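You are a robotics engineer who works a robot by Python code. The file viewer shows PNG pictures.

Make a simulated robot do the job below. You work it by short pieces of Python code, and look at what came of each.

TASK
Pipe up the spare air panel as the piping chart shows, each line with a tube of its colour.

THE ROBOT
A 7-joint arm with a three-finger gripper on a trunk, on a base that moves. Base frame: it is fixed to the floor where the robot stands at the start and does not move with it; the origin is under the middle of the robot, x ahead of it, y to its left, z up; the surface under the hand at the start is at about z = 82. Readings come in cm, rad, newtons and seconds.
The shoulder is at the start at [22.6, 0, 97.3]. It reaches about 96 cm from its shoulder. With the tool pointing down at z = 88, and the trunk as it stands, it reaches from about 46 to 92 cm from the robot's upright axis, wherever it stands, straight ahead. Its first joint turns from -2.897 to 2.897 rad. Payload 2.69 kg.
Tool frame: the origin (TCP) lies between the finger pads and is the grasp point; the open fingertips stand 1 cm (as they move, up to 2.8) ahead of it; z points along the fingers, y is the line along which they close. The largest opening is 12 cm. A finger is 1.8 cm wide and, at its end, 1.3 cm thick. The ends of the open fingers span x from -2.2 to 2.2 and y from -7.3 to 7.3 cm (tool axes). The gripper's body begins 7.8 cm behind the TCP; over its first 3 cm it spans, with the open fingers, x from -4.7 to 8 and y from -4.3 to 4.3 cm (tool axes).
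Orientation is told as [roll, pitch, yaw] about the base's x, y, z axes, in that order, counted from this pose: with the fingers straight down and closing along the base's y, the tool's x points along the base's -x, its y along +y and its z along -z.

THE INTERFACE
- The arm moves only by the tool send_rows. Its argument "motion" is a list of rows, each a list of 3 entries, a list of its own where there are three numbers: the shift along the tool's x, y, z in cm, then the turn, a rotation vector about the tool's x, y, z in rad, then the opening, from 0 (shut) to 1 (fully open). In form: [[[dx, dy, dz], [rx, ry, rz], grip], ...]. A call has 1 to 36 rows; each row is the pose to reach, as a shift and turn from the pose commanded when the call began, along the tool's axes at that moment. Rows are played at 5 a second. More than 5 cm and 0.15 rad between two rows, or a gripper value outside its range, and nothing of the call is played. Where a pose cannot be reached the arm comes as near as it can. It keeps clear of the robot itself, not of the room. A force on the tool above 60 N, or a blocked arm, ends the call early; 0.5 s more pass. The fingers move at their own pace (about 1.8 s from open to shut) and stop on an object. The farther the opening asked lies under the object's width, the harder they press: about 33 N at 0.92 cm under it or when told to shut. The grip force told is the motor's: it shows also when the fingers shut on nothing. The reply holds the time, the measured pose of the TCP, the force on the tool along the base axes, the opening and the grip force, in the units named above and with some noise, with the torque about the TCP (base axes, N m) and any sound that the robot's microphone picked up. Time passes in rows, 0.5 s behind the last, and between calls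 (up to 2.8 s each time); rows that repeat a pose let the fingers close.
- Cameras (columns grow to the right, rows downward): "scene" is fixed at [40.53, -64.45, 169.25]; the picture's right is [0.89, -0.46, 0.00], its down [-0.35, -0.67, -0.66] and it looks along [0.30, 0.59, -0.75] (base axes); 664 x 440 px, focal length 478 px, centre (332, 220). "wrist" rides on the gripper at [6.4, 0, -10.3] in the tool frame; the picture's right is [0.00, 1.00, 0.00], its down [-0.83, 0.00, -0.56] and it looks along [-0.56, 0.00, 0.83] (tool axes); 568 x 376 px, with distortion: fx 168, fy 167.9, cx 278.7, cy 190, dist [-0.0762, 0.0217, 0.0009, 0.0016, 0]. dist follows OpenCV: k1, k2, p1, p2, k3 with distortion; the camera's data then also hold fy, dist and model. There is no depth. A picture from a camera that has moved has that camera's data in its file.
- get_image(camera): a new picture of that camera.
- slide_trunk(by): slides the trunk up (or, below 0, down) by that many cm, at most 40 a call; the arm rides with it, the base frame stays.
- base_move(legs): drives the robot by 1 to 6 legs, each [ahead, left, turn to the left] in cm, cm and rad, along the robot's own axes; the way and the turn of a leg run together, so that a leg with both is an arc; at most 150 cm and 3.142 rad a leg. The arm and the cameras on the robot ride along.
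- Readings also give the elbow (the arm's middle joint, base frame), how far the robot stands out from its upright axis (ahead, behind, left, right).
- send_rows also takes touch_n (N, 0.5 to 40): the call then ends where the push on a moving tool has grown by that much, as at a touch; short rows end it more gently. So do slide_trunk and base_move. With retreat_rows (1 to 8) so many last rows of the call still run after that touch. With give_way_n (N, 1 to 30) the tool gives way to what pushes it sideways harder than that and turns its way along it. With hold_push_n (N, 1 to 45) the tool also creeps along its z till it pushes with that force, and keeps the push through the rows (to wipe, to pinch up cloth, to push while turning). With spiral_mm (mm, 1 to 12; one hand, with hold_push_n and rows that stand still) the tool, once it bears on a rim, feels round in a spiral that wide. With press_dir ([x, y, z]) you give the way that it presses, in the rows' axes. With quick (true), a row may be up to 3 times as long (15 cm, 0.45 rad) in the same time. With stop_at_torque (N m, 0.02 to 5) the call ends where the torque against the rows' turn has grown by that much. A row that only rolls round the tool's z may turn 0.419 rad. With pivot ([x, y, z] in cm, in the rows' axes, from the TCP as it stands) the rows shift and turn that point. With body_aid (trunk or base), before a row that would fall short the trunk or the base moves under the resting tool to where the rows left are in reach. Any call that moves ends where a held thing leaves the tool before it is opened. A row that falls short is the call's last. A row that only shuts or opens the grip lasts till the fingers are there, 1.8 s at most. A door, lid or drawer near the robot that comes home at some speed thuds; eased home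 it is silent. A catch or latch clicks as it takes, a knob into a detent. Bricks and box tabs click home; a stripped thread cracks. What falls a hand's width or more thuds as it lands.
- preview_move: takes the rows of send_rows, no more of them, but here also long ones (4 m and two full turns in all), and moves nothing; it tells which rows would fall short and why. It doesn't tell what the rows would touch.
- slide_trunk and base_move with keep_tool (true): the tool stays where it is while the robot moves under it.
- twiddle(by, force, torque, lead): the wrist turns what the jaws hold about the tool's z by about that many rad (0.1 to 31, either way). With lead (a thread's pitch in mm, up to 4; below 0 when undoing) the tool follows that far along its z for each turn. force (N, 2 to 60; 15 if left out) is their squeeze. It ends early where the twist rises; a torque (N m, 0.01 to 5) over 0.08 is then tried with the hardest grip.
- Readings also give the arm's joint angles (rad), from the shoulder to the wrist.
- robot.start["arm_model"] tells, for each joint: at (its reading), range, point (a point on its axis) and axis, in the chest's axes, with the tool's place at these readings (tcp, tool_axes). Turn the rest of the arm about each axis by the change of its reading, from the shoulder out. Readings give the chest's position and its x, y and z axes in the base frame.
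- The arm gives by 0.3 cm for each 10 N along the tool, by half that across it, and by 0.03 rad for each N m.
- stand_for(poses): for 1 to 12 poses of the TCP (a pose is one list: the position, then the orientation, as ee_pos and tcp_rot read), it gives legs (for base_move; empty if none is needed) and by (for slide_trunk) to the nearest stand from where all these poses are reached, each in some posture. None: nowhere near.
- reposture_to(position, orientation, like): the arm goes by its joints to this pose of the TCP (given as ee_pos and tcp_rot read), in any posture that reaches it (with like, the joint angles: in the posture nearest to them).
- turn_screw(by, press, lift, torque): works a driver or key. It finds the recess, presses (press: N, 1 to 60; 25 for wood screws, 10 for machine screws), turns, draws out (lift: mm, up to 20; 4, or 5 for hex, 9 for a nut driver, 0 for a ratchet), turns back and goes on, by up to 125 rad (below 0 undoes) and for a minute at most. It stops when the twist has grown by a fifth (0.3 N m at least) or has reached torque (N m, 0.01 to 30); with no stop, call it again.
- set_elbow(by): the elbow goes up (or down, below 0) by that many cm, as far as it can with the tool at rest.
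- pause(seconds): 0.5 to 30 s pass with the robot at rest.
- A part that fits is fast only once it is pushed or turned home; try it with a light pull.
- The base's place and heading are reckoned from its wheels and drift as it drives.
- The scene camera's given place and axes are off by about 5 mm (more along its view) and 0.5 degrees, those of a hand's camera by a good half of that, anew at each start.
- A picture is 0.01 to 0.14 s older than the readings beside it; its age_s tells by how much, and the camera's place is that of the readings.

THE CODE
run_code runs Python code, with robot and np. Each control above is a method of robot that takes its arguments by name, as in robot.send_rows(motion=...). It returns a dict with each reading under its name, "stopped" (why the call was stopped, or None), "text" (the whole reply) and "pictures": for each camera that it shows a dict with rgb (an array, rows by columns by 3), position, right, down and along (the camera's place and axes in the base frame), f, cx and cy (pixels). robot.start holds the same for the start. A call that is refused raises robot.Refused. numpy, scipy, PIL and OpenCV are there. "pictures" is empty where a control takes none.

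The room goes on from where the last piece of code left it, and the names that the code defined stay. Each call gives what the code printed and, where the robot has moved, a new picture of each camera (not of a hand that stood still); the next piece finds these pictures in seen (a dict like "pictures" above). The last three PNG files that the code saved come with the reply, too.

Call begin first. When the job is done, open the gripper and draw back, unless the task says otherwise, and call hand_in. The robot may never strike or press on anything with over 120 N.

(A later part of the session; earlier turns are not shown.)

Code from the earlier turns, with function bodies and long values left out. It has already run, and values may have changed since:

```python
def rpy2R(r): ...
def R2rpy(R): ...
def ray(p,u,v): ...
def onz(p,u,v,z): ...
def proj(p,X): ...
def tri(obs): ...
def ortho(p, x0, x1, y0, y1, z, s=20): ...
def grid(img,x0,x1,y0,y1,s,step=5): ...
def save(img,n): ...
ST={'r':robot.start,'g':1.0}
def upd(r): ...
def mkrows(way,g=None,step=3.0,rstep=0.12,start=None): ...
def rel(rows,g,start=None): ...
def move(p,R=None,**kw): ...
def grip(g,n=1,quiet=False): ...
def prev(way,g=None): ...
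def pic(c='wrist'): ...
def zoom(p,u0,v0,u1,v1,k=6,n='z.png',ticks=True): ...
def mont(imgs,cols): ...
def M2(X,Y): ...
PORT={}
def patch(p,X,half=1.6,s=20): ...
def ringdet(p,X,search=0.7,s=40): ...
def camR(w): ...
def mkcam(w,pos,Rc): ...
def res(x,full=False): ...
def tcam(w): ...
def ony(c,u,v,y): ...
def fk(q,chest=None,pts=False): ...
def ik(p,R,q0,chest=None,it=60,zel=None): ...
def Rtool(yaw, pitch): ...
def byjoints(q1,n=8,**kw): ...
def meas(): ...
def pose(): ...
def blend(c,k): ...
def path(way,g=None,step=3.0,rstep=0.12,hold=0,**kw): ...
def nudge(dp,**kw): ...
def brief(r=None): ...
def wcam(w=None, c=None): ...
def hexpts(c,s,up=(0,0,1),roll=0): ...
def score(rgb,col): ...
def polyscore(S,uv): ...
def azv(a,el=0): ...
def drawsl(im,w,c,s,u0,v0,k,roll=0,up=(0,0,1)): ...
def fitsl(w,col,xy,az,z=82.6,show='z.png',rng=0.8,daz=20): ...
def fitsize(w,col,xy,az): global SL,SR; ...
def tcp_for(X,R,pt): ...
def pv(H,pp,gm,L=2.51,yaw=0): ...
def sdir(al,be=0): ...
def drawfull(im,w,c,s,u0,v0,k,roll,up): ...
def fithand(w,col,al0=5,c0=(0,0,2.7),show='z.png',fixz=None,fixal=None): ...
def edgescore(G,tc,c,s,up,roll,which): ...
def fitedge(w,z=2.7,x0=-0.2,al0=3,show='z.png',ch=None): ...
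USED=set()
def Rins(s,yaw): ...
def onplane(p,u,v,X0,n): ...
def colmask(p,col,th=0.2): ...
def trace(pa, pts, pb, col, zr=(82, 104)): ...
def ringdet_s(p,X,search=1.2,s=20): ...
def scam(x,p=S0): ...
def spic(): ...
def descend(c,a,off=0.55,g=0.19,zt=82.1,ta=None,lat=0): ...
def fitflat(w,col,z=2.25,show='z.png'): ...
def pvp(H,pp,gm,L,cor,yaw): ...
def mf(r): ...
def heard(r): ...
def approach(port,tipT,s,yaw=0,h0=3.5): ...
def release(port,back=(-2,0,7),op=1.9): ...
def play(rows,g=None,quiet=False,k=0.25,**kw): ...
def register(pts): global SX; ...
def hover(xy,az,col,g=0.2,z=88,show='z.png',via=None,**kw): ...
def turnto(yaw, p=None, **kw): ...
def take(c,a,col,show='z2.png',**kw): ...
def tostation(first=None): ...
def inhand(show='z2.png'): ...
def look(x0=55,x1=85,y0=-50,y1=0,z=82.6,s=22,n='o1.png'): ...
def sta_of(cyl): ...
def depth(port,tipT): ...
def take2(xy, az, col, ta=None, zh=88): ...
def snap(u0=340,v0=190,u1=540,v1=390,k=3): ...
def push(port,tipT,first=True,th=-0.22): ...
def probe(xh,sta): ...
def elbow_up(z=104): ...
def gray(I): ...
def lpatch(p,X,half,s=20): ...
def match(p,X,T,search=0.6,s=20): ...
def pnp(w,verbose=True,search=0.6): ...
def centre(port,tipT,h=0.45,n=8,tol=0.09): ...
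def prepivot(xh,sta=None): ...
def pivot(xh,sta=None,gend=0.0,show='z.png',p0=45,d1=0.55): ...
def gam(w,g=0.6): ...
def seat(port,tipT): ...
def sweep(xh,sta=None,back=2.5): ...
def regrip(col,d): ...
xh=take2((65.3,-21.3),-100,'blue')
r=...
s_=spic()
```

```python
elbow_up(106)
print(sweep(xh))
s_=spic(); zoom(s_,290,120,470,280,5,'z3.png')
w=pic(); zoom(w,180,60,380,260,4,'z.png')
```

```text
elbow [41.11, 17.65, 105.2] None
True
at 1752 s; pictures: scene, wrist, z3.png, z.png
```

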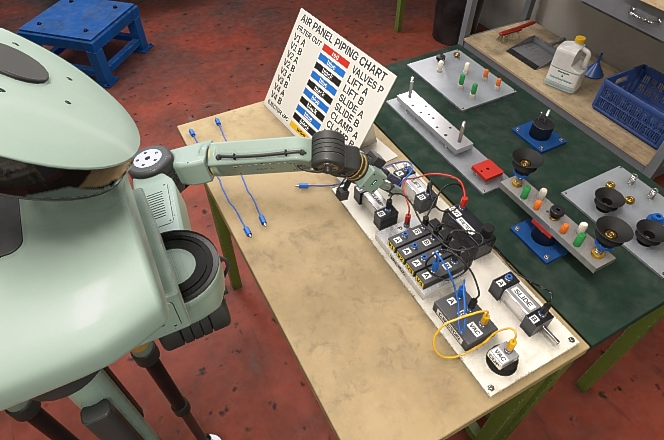

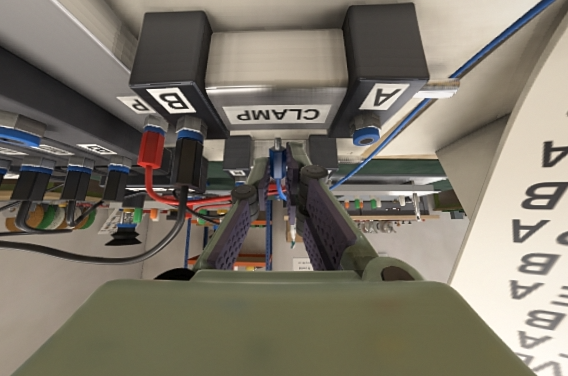

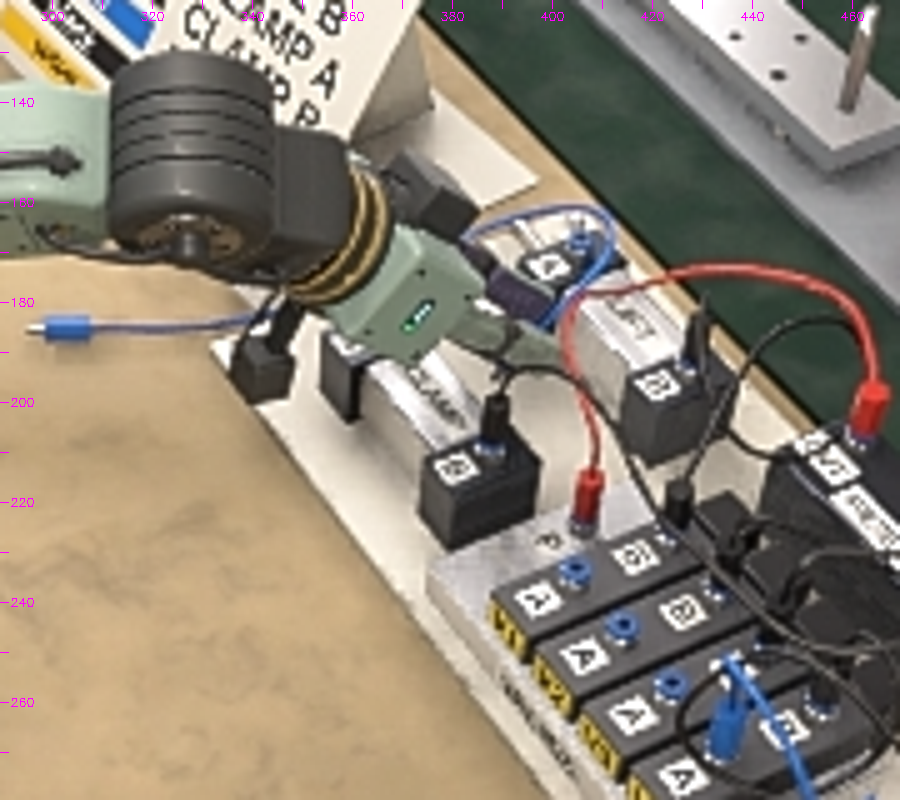

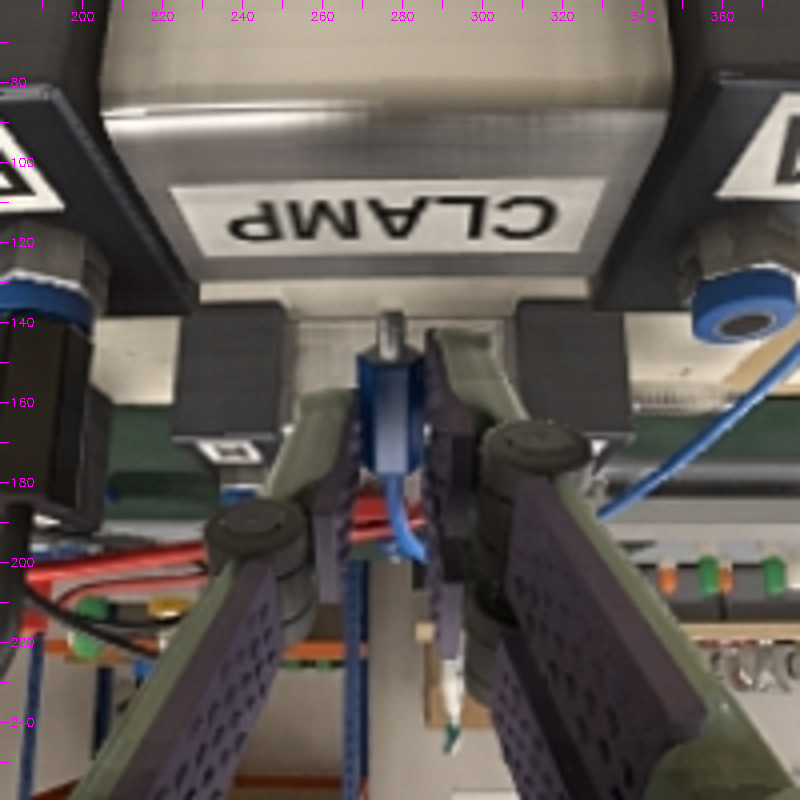

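```python
def inhandb(show='z2.png'):
    w=wcam(); c,s=fitedge(w,z=2.45,x0=0,al0=0,ch=0,show=show)
    if ST['r']['opening']<1.15:
        z=float(np.clip(2.45+c[0]/0.49,2.15,2.8)); c=np.array([0,c[1],z]); s=sdir(0); print('in groove, z',round(z,2))
    return c+2.2*s,s
ok=pivot(xh,low=True); print(ok)
if ok:
    grip(0,2); move((88,4,101),Rtool(0,0),step=1.5,touch_n=5,quiet=True); tipT,s=inhandb(); print(tipT,s,ST['r']['opening'])
s_=spic(); zoom(s_,290,100,470,260,5,'z3.png')
```

```text
pv [90.16, 1.99, 89.94] [12.82  0.89 -4.25] 1.41 20.1 elbow z 107.14
  pv [90.62, 1.88, 90.21] [ 6.55  0.76 -0.11] 1.25 15.6 elbow z 109.85
  pv [89.65, 1.95, 90.87] [6.68 0.52 0.82] 1.25 15.4 elbow z 110.06
  pv [88.98, 1.83, 90.95] [ 4.76  0.42 -0.22] 1.25 15.4 elbow z 110.31
True
t 1768.1 pos [89.59, 1.94, 92.55] rot [0.001, 0.002, 0.003] F [-0.2, -0.8, -0.5] T [-0.03, -0.02, 0.0] open 1.25 gf 32.9 q [-1.18, 1.75, 1.44, 1.56, -1.75, -1.7, -0.41]
   > mean force: [-0.01, -0.12, -0.48]
hand c [ 0.13 -0.04  2.45] al -7.4 tip [-0.15 -0.04  4.63] score 527.6
[-0.15344758 -0.04091869  4.63175681] [-0.12851442  0.          0.99170764] 1.25
at 1772 s; pictures: scene, wrist, z.png, z2.png, z3.png
```

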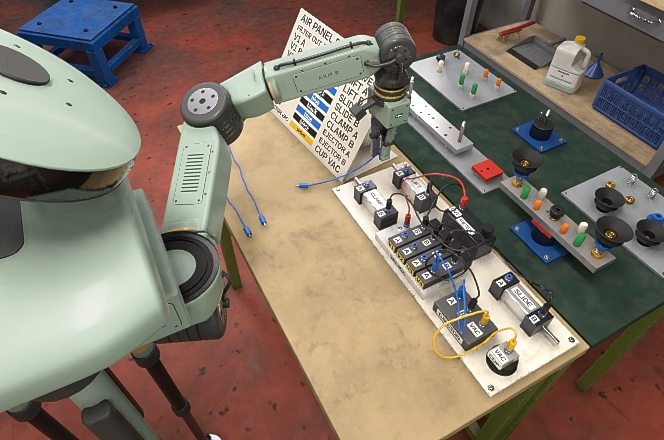

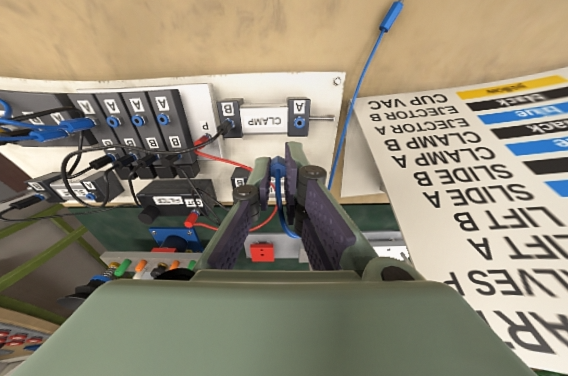

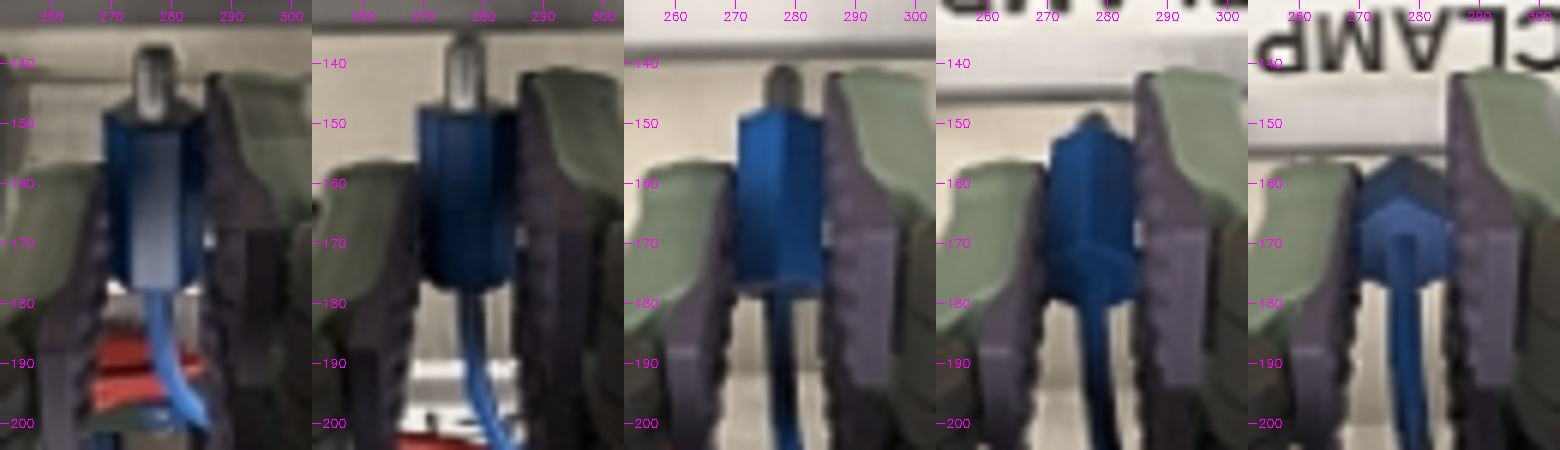

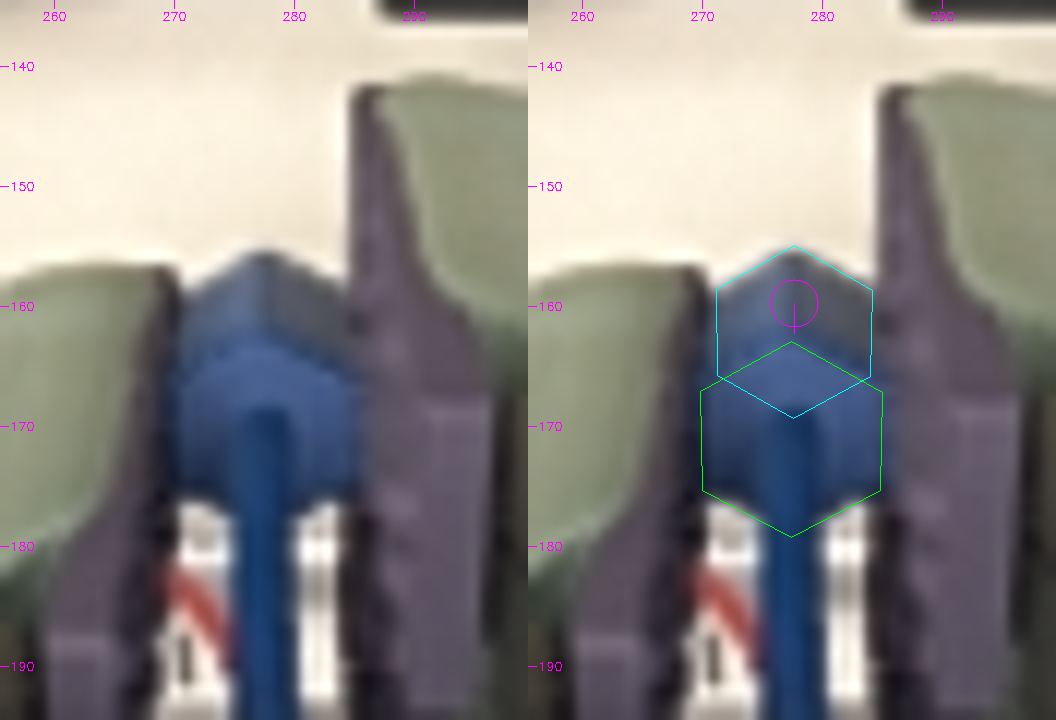

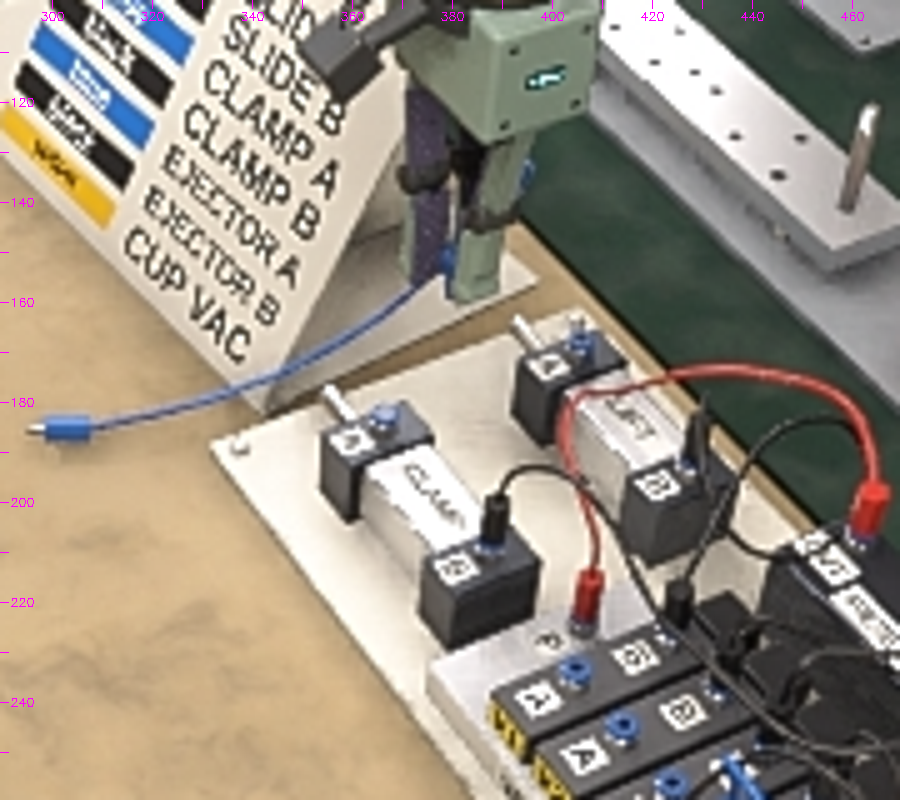

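```python
port='V3 A'; yaw=115; R=Rins(s,yaw)
way=[((84,-2,106),Rtool(40,0)),((77,-13,104),Rtool(90,0)),((80,-18,101),Rtool(110,0)),(tcp_for(PORT[port]+[0,0,6],R,tipT),R)]
prev(way+[(tcp_for(PORT[port]+[0,0,-1.2],R,tipT),R)])
r=path(way,step=2,rstep=0.12,touch_n=5,quiet=True); print(r['stopped'],r['joint angles'])
s_=spic(); zoom(s_,270,150,520,370,4,'z3.png')
```

```text
every row is in reach
None [-1.031, 1.915, 1.34, 1.801, -2.0, -1.593, -2.857]
at 1787 s; pictures: scene, wrist, z3.png
```

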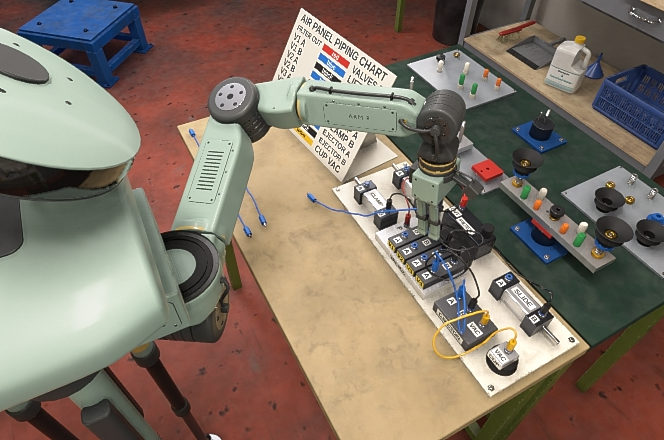

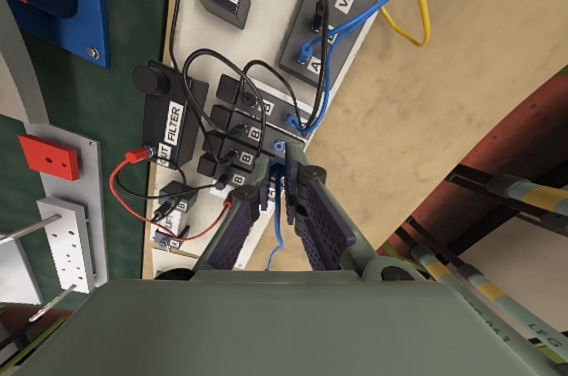

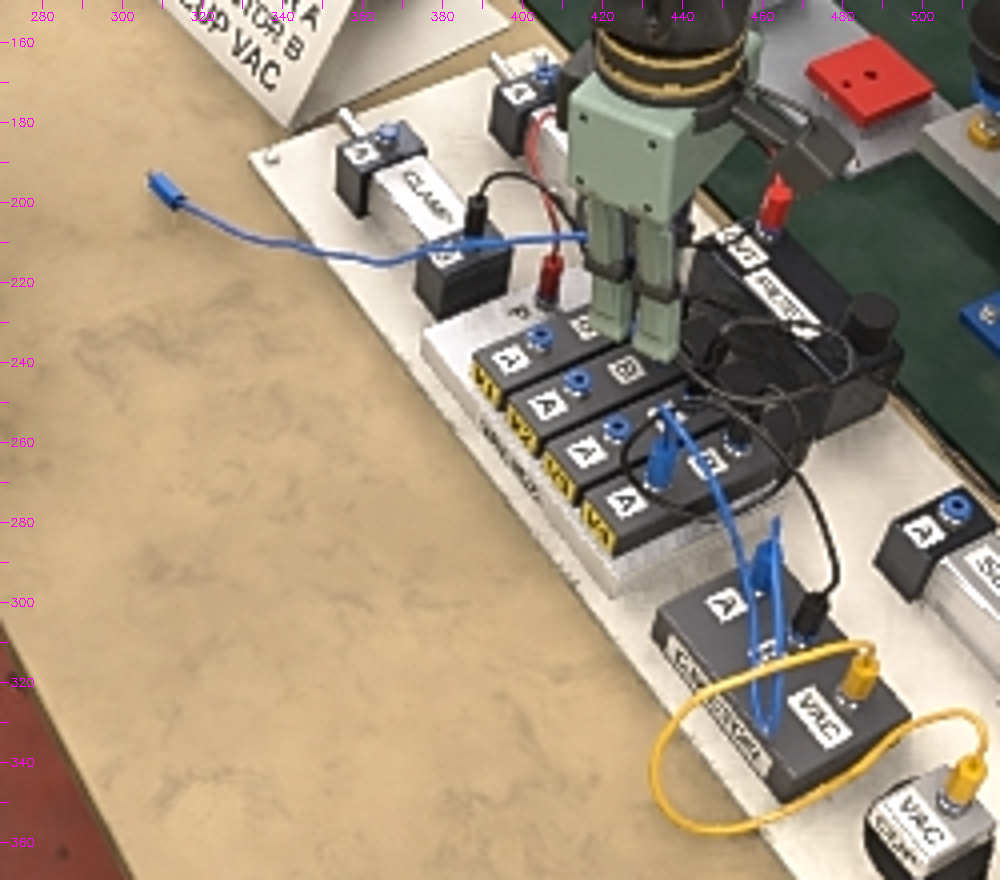

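```python
print(approach(port,tipT,s,yaw))
okc=centre(port,tipT); print(okc,ST['r']['ft_force'],ST['r']['joint angles'])
w=pic(); zoom(gam(w,0.8),210,80,350,220,6,'z.png')
s_=spic(); zoom(s_,380,190,500,310,7,'z3.png')
```

```text
True
pnp rings 0 labels 3 dp [-0.07 -0.06 -0.01] dr [-0.0042  0.0012  0.0008] res 0.11
  tip-port [-0.06 -0.19  0.9 ]
  tip-port [-0.01 -0.1   0.58]
  tip-port [ 0.04 -0.01  0.48]
True [-0.8, 0.2, -0.2] [-1.047, 1.848, 1.417, 1.878, -1.916, -1.51, -2.869]
at 1791 s; pictures: scene, wrist, z.png, z3.png
```

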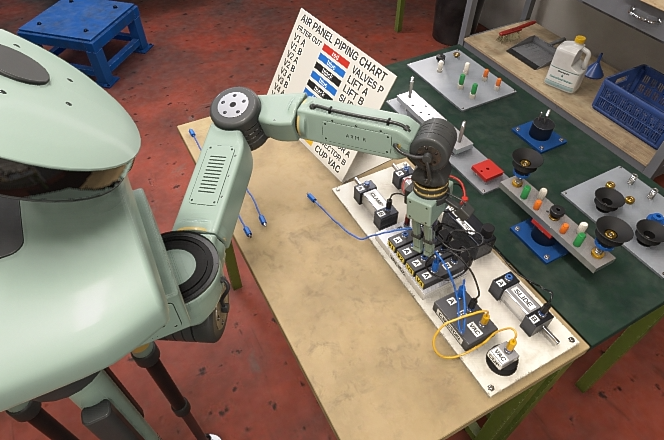

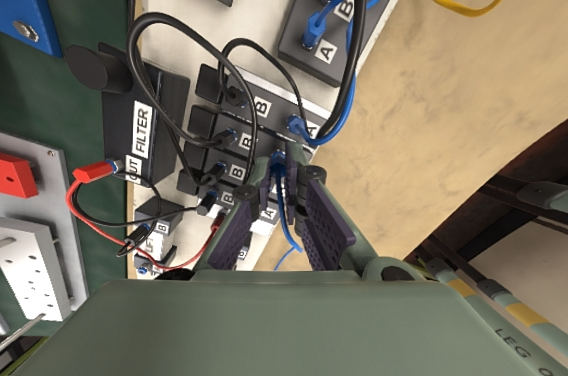

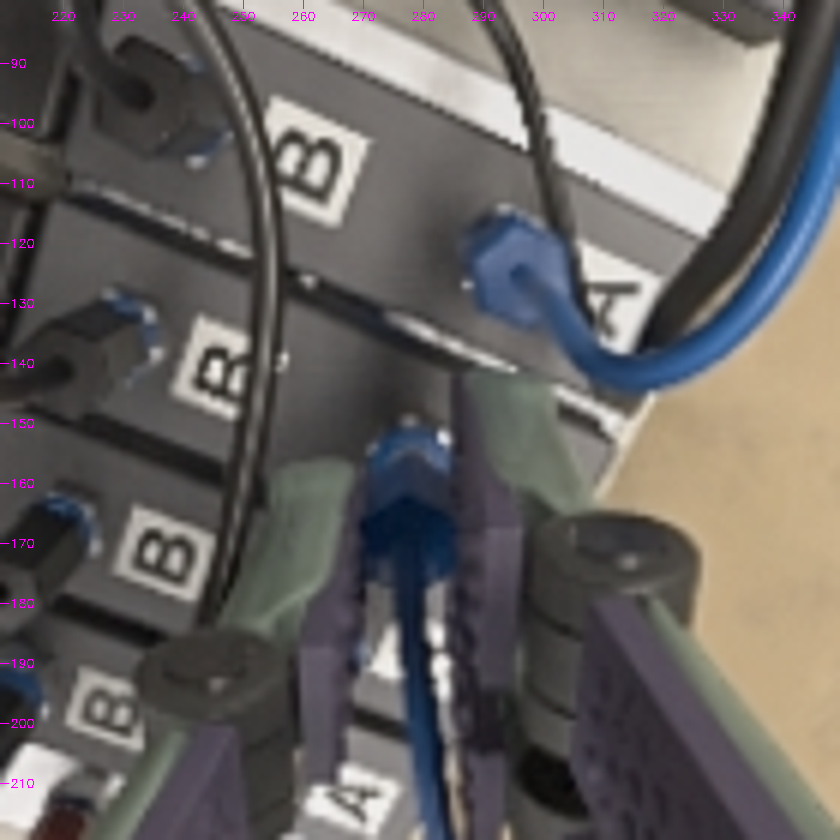

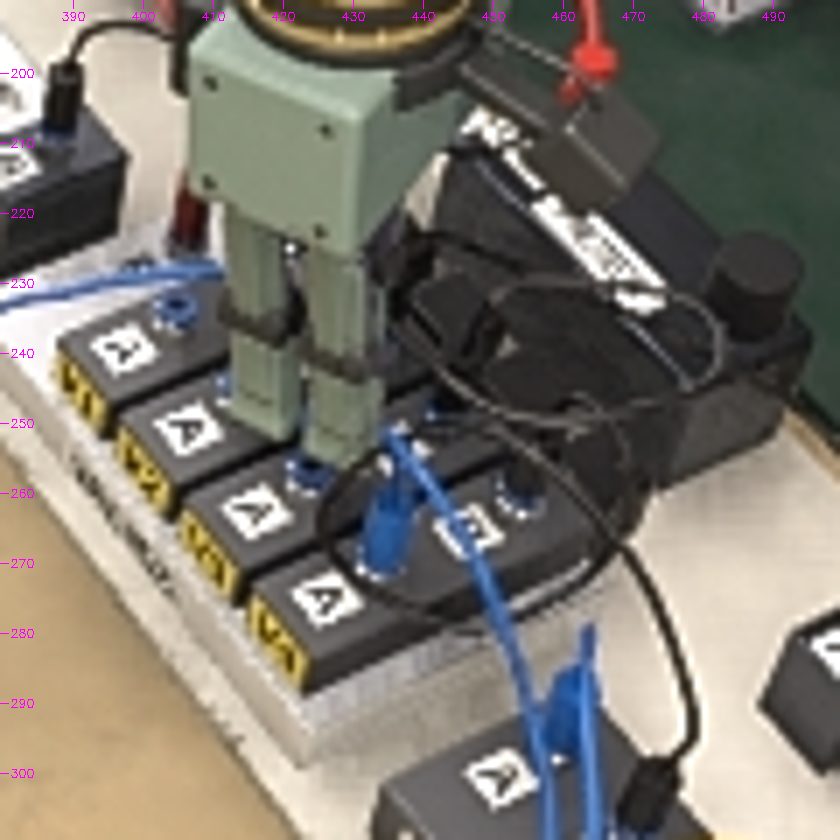

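```python
ok=push(port,tipT); print(ok)
if ok:
    USED.add(port); grip(1.8/12,2,quiet=True); p,R=pose()
    r=nudge(-3*R[:,2],step=0.7,touch_n=5,quiet=True); print(r['stopped'])
    if not r['stopped']: r=nudge((0,0,8),step=1.5,touch_n=5,quiet=True); print(r['stopped'])
s_=spic(); zoom(s_,270,150,520,370,4,'z3.png')
```

```text
first resistance [ 0.    0.01 -0.67] [0.0, 0.2, -0.8] []
  push [-0.51  0.56  1.86] [ 0.    0.01 -0.67]
  push [0.46 1.47 6.08] [ 0.    0.01 -0.72]
  push [1.   2.28 8.45] [ 0.  -0.  -0.8]
  push [ 0.41  2.68 10.29] [ 0.    0.   -0.87]
    ['heard: snap']
  push [1.28 2.74 8.71] [-0.01  0.02 -1.22]
  push [-0.32  3.46  9.49] [-0.01  0.02 -1.28]
  push [-1.82  3.68 15.19] [-0.    0.02 -1.29]
  pull [-0.55  1.52 -8.07] [-0.01  0.01 -1.25]
  snap ['heard: snap'] holds True
True
None
None
at 1814 s; pictures: scene, wrist, z3.png
```

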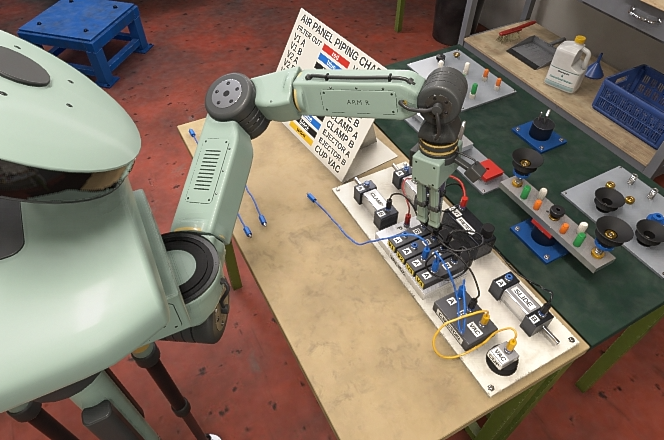

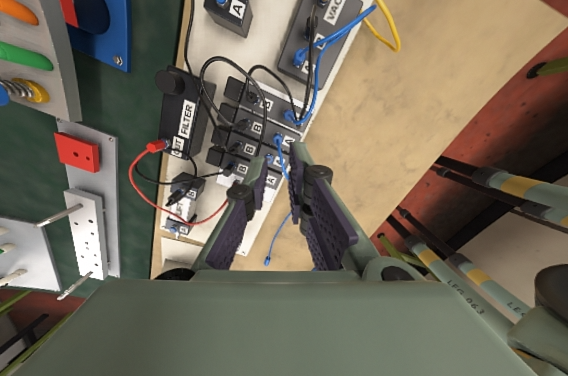

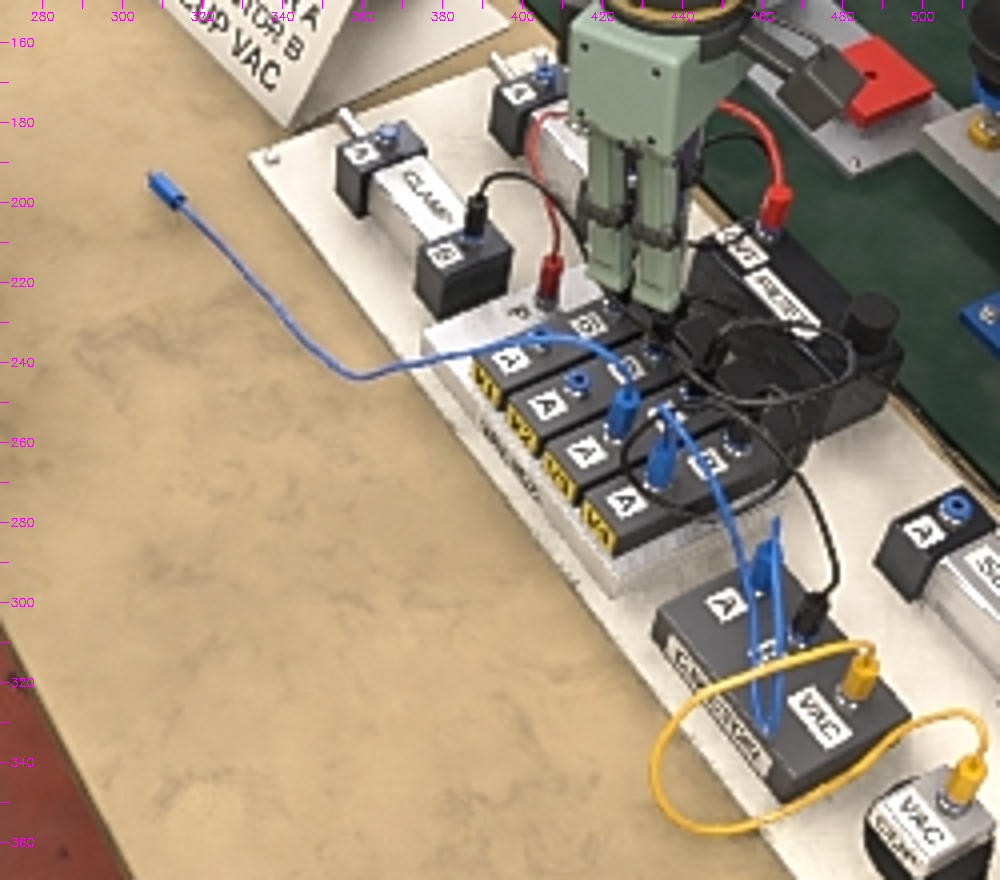

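```python
r=path([((80,-10,105),Rtool(60,0)),((76,0,103),Rtool(-10,0)),((73,8,97),Rtool(-80,0))],step=2.5,rstep=0.14,touch_n=6,quiet=True); print(r['stopped'])
look(62,86,2,24,s=30)
```

```text
None
at 1827 s; pictures: scene, wrist, o1.png
```

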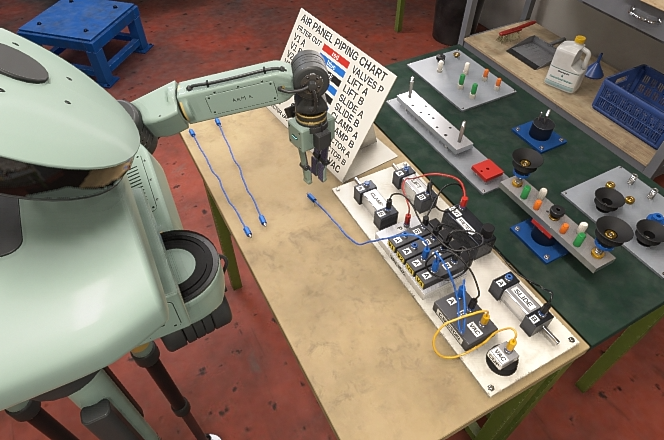

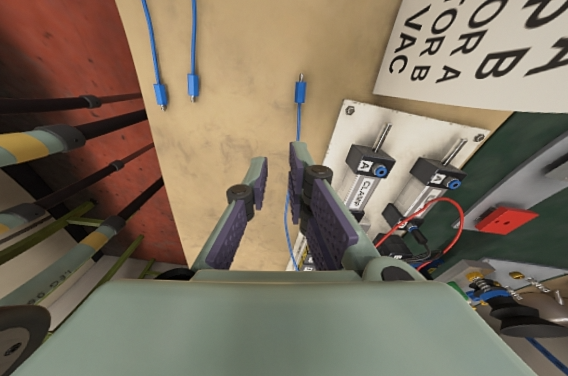

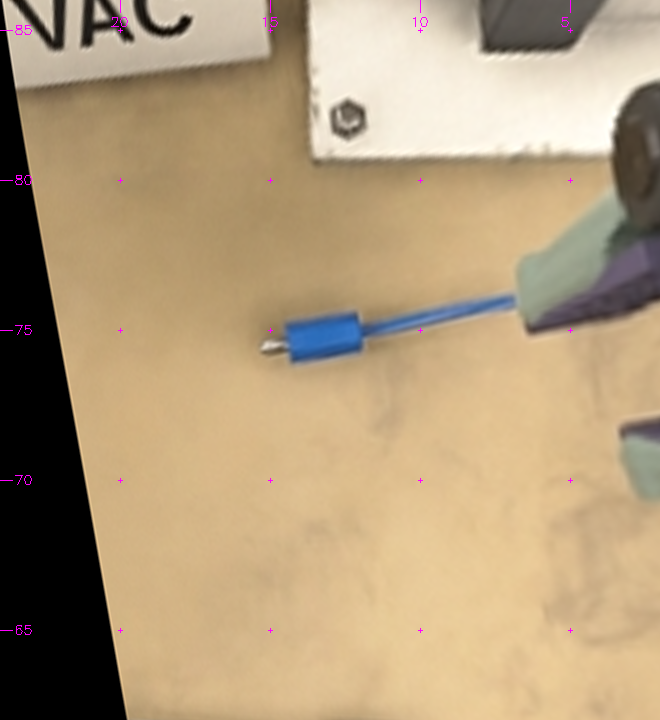

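```python
xh=take2((74.75,13.2),99,'blue'); print(xh)
if xh and 0.42<xh<0.68:
    r=path([((75,10,96),Rtool(-81,0)),((80,6,104),Rtool(-65,0)),((91,3,106),Rtool(-40,0)),((95,3,103),Rtool(-10,15)),((91,2,100),Rtool(0,38)),((89.5,2,98),Rtool(0,45))],step=2,touch_n=6,quiet=True); print(r['stopped'],r['elbow'])
s_=spic(); zoom(s_,300,110,520,310,5,'z3.png')
```

```text
sleeve [74.66 13.08 82.6 ] az 99.4 fill 0.84
touch z [74.8, 12.43, 84.81] True [0.0, -0.4, 1.0]
opening 1.41 21.7
in hand x 0.63 score 382
in hand x 0.63 score 387
0.6300000000000008
None [40.73, 17.09, 108.76]
at 1853 s; pictures: scene, wrist, z.png, z2.png, z3.png
```

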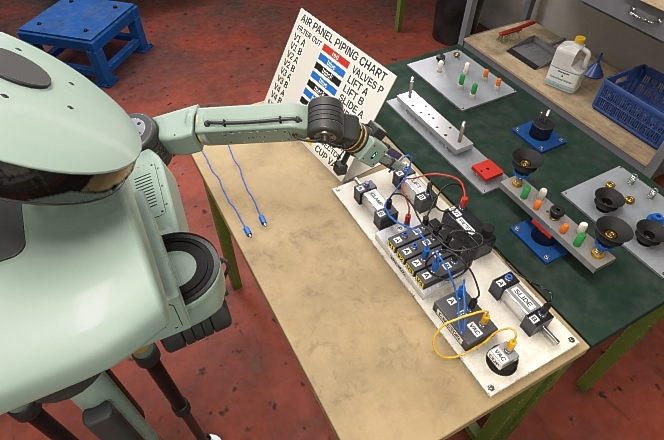

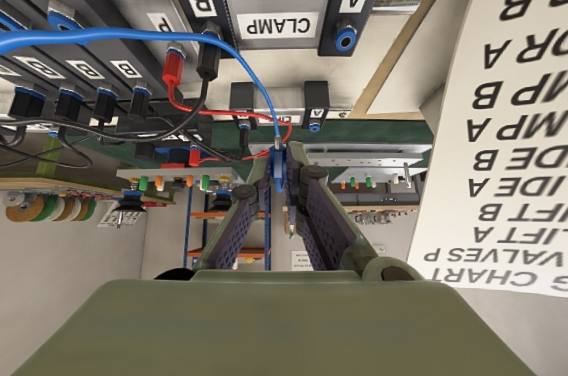

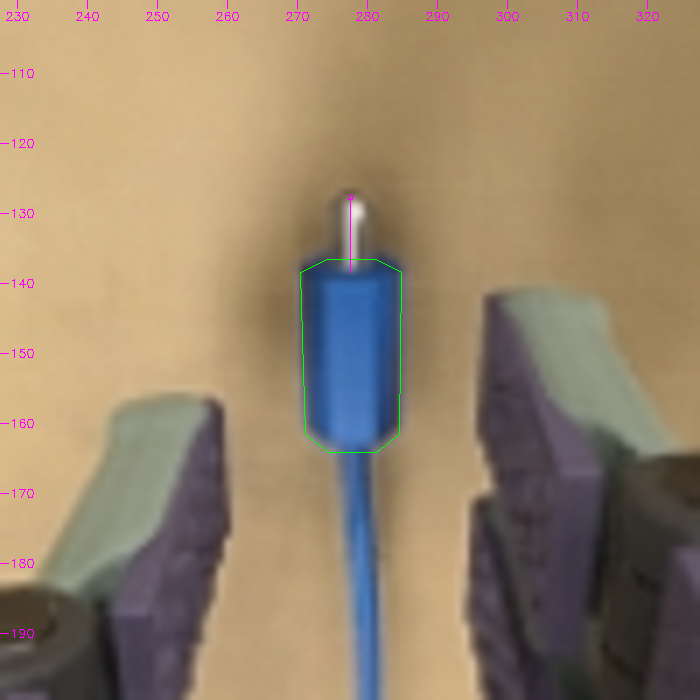

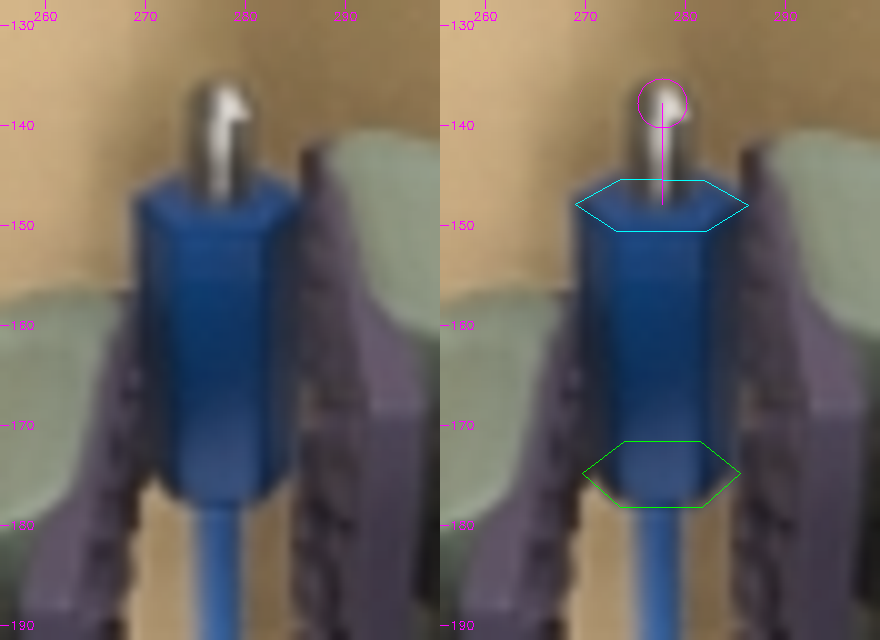

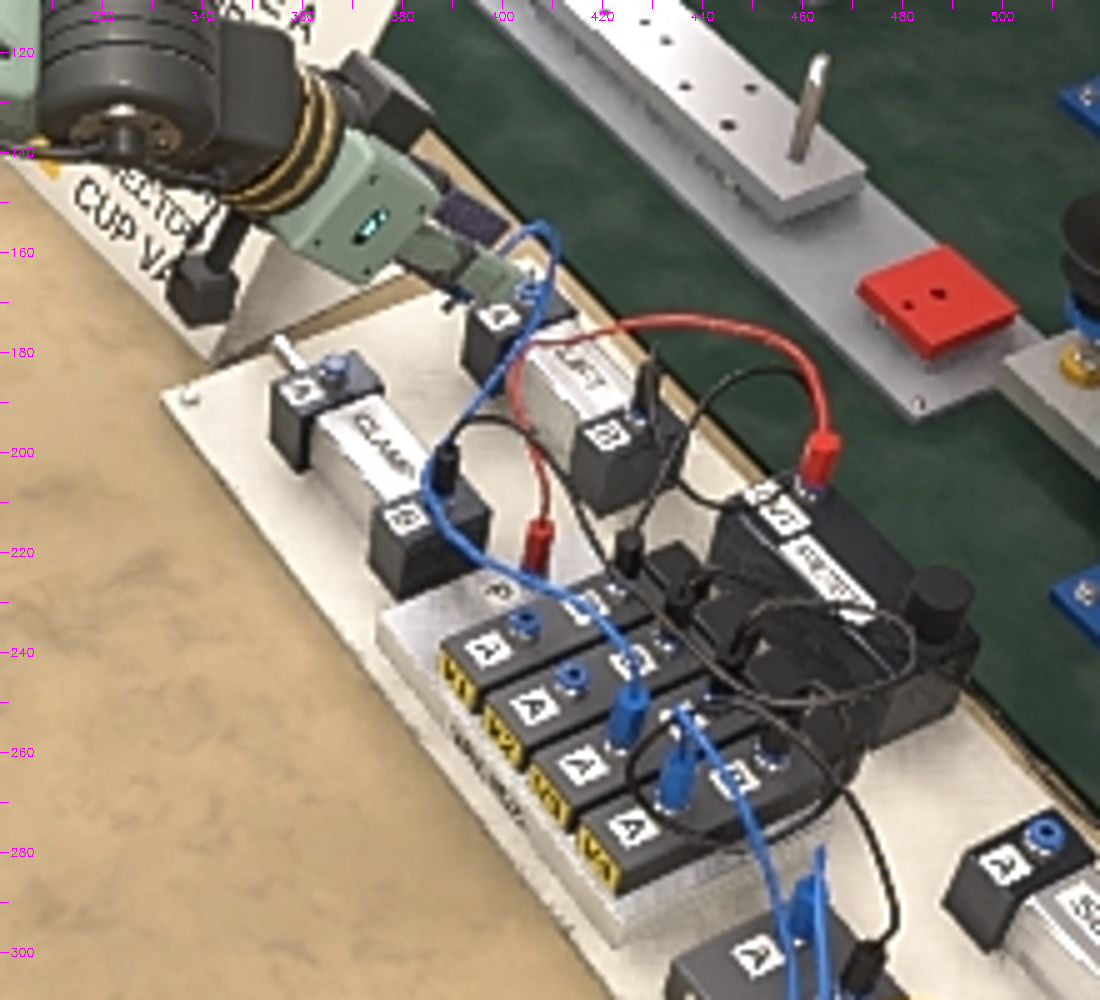

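```python
r=path([((88.5,5.5,97),Rtool(-25,35)),((88.5,5,93.5),Rtool(-25,40)),((87.5,3,93),Rtool(-8,45))],step=1,touch_n=4,quiet=True); print(r['stopped'],r['ft_force'])
s_=spic(); zoom(s_,320,130,500,290,6,'z3.png')
```

```text
None [0.4, 0.7, -0.4]
at 1857 s; pictures: scene, wrist, z3.png
```

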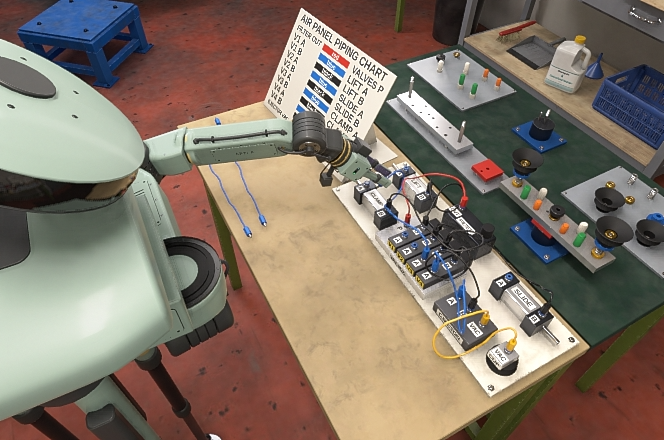

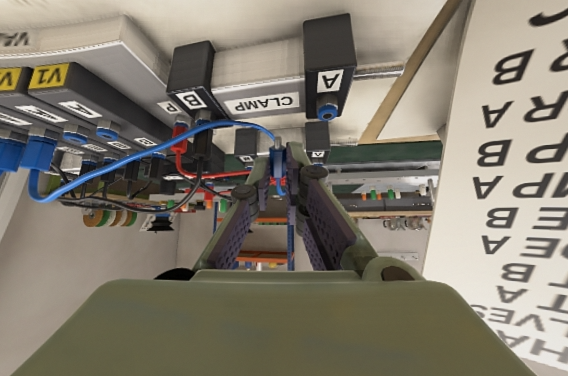

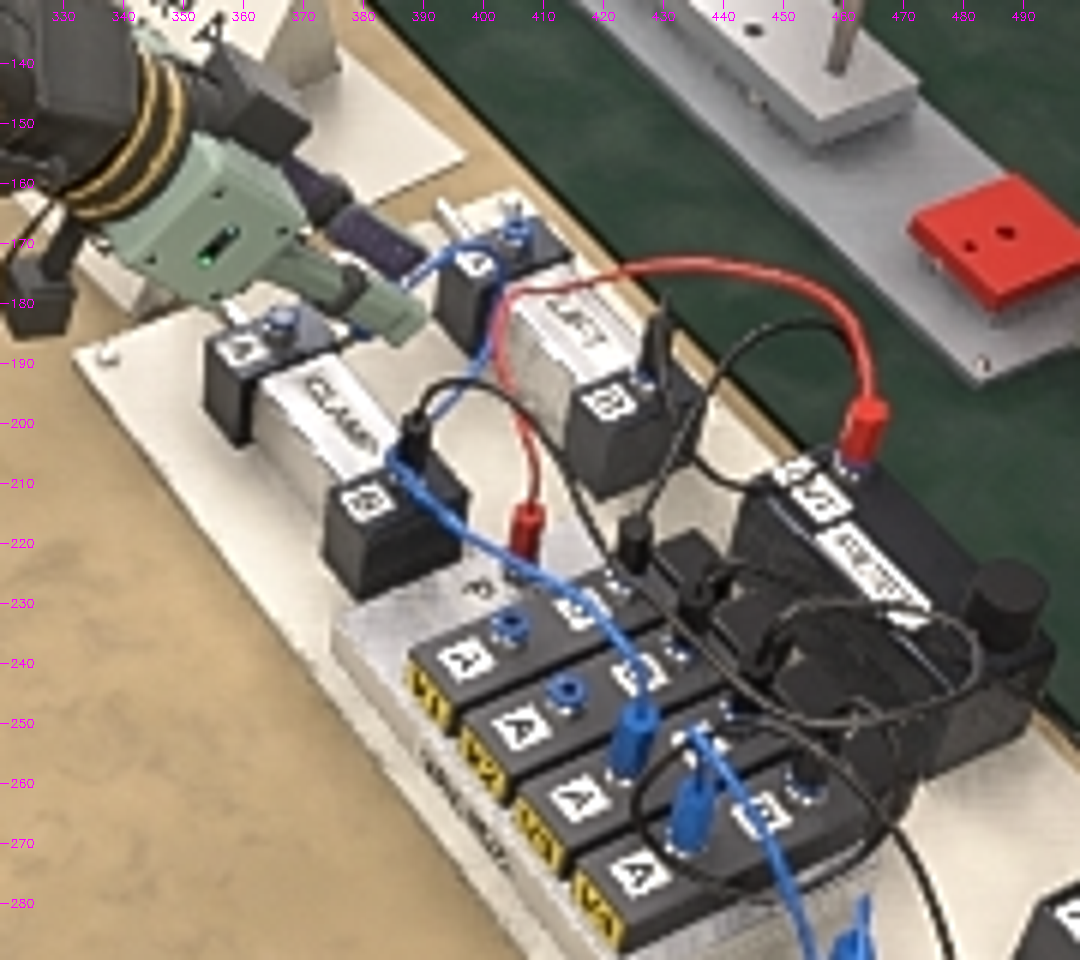

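```python
r=path([((88,3,100),Rtool(-10,30)),((90,2,113),Rtool(-20,5)),((97,-10,112),Rtool(-50,0)),((99,-8,104),Rtool(-50,0)),((97,0,100),Rtool(-45,10)),((92,3,98),Rtool(-25,30)),((89.5,2,96),Rtool(0,45))],step=1.8,touch_n=5,quiet=True); print(r['stopped'],r['ft_force'],r['elbow'])
s_=spic(); zoom(s_,320,130,500,290,6,'z3.png')
```

```text
None [-0.2, 0.8, 0.5] [40.6, 17.3, 105.66]
at 1883 s; pictures: scene, wrist, z3.png
```

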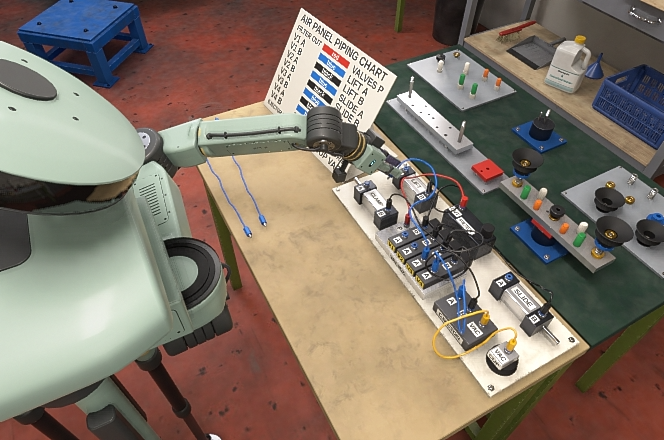

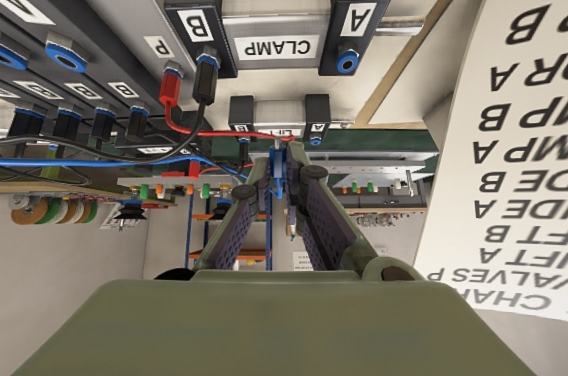

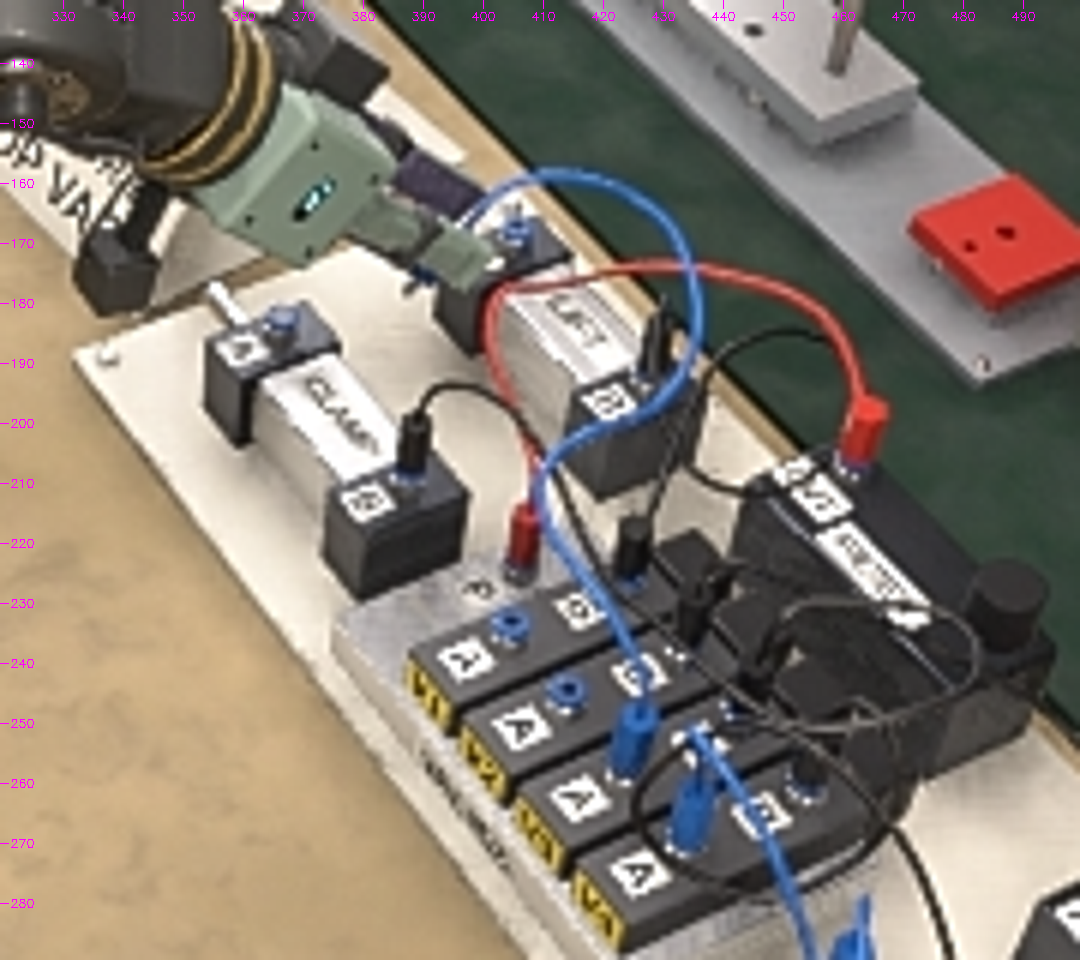

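```python
print(sweep(xh))
s_=spic(); zoom(s_,330,130,490,280,6,'z3.png')
w=pic(); zoom(w,180,60,380,260,4,'z.png')
```

```text
True
at 1890 s; pictures: scene, wrist, z3.png, z.png
```

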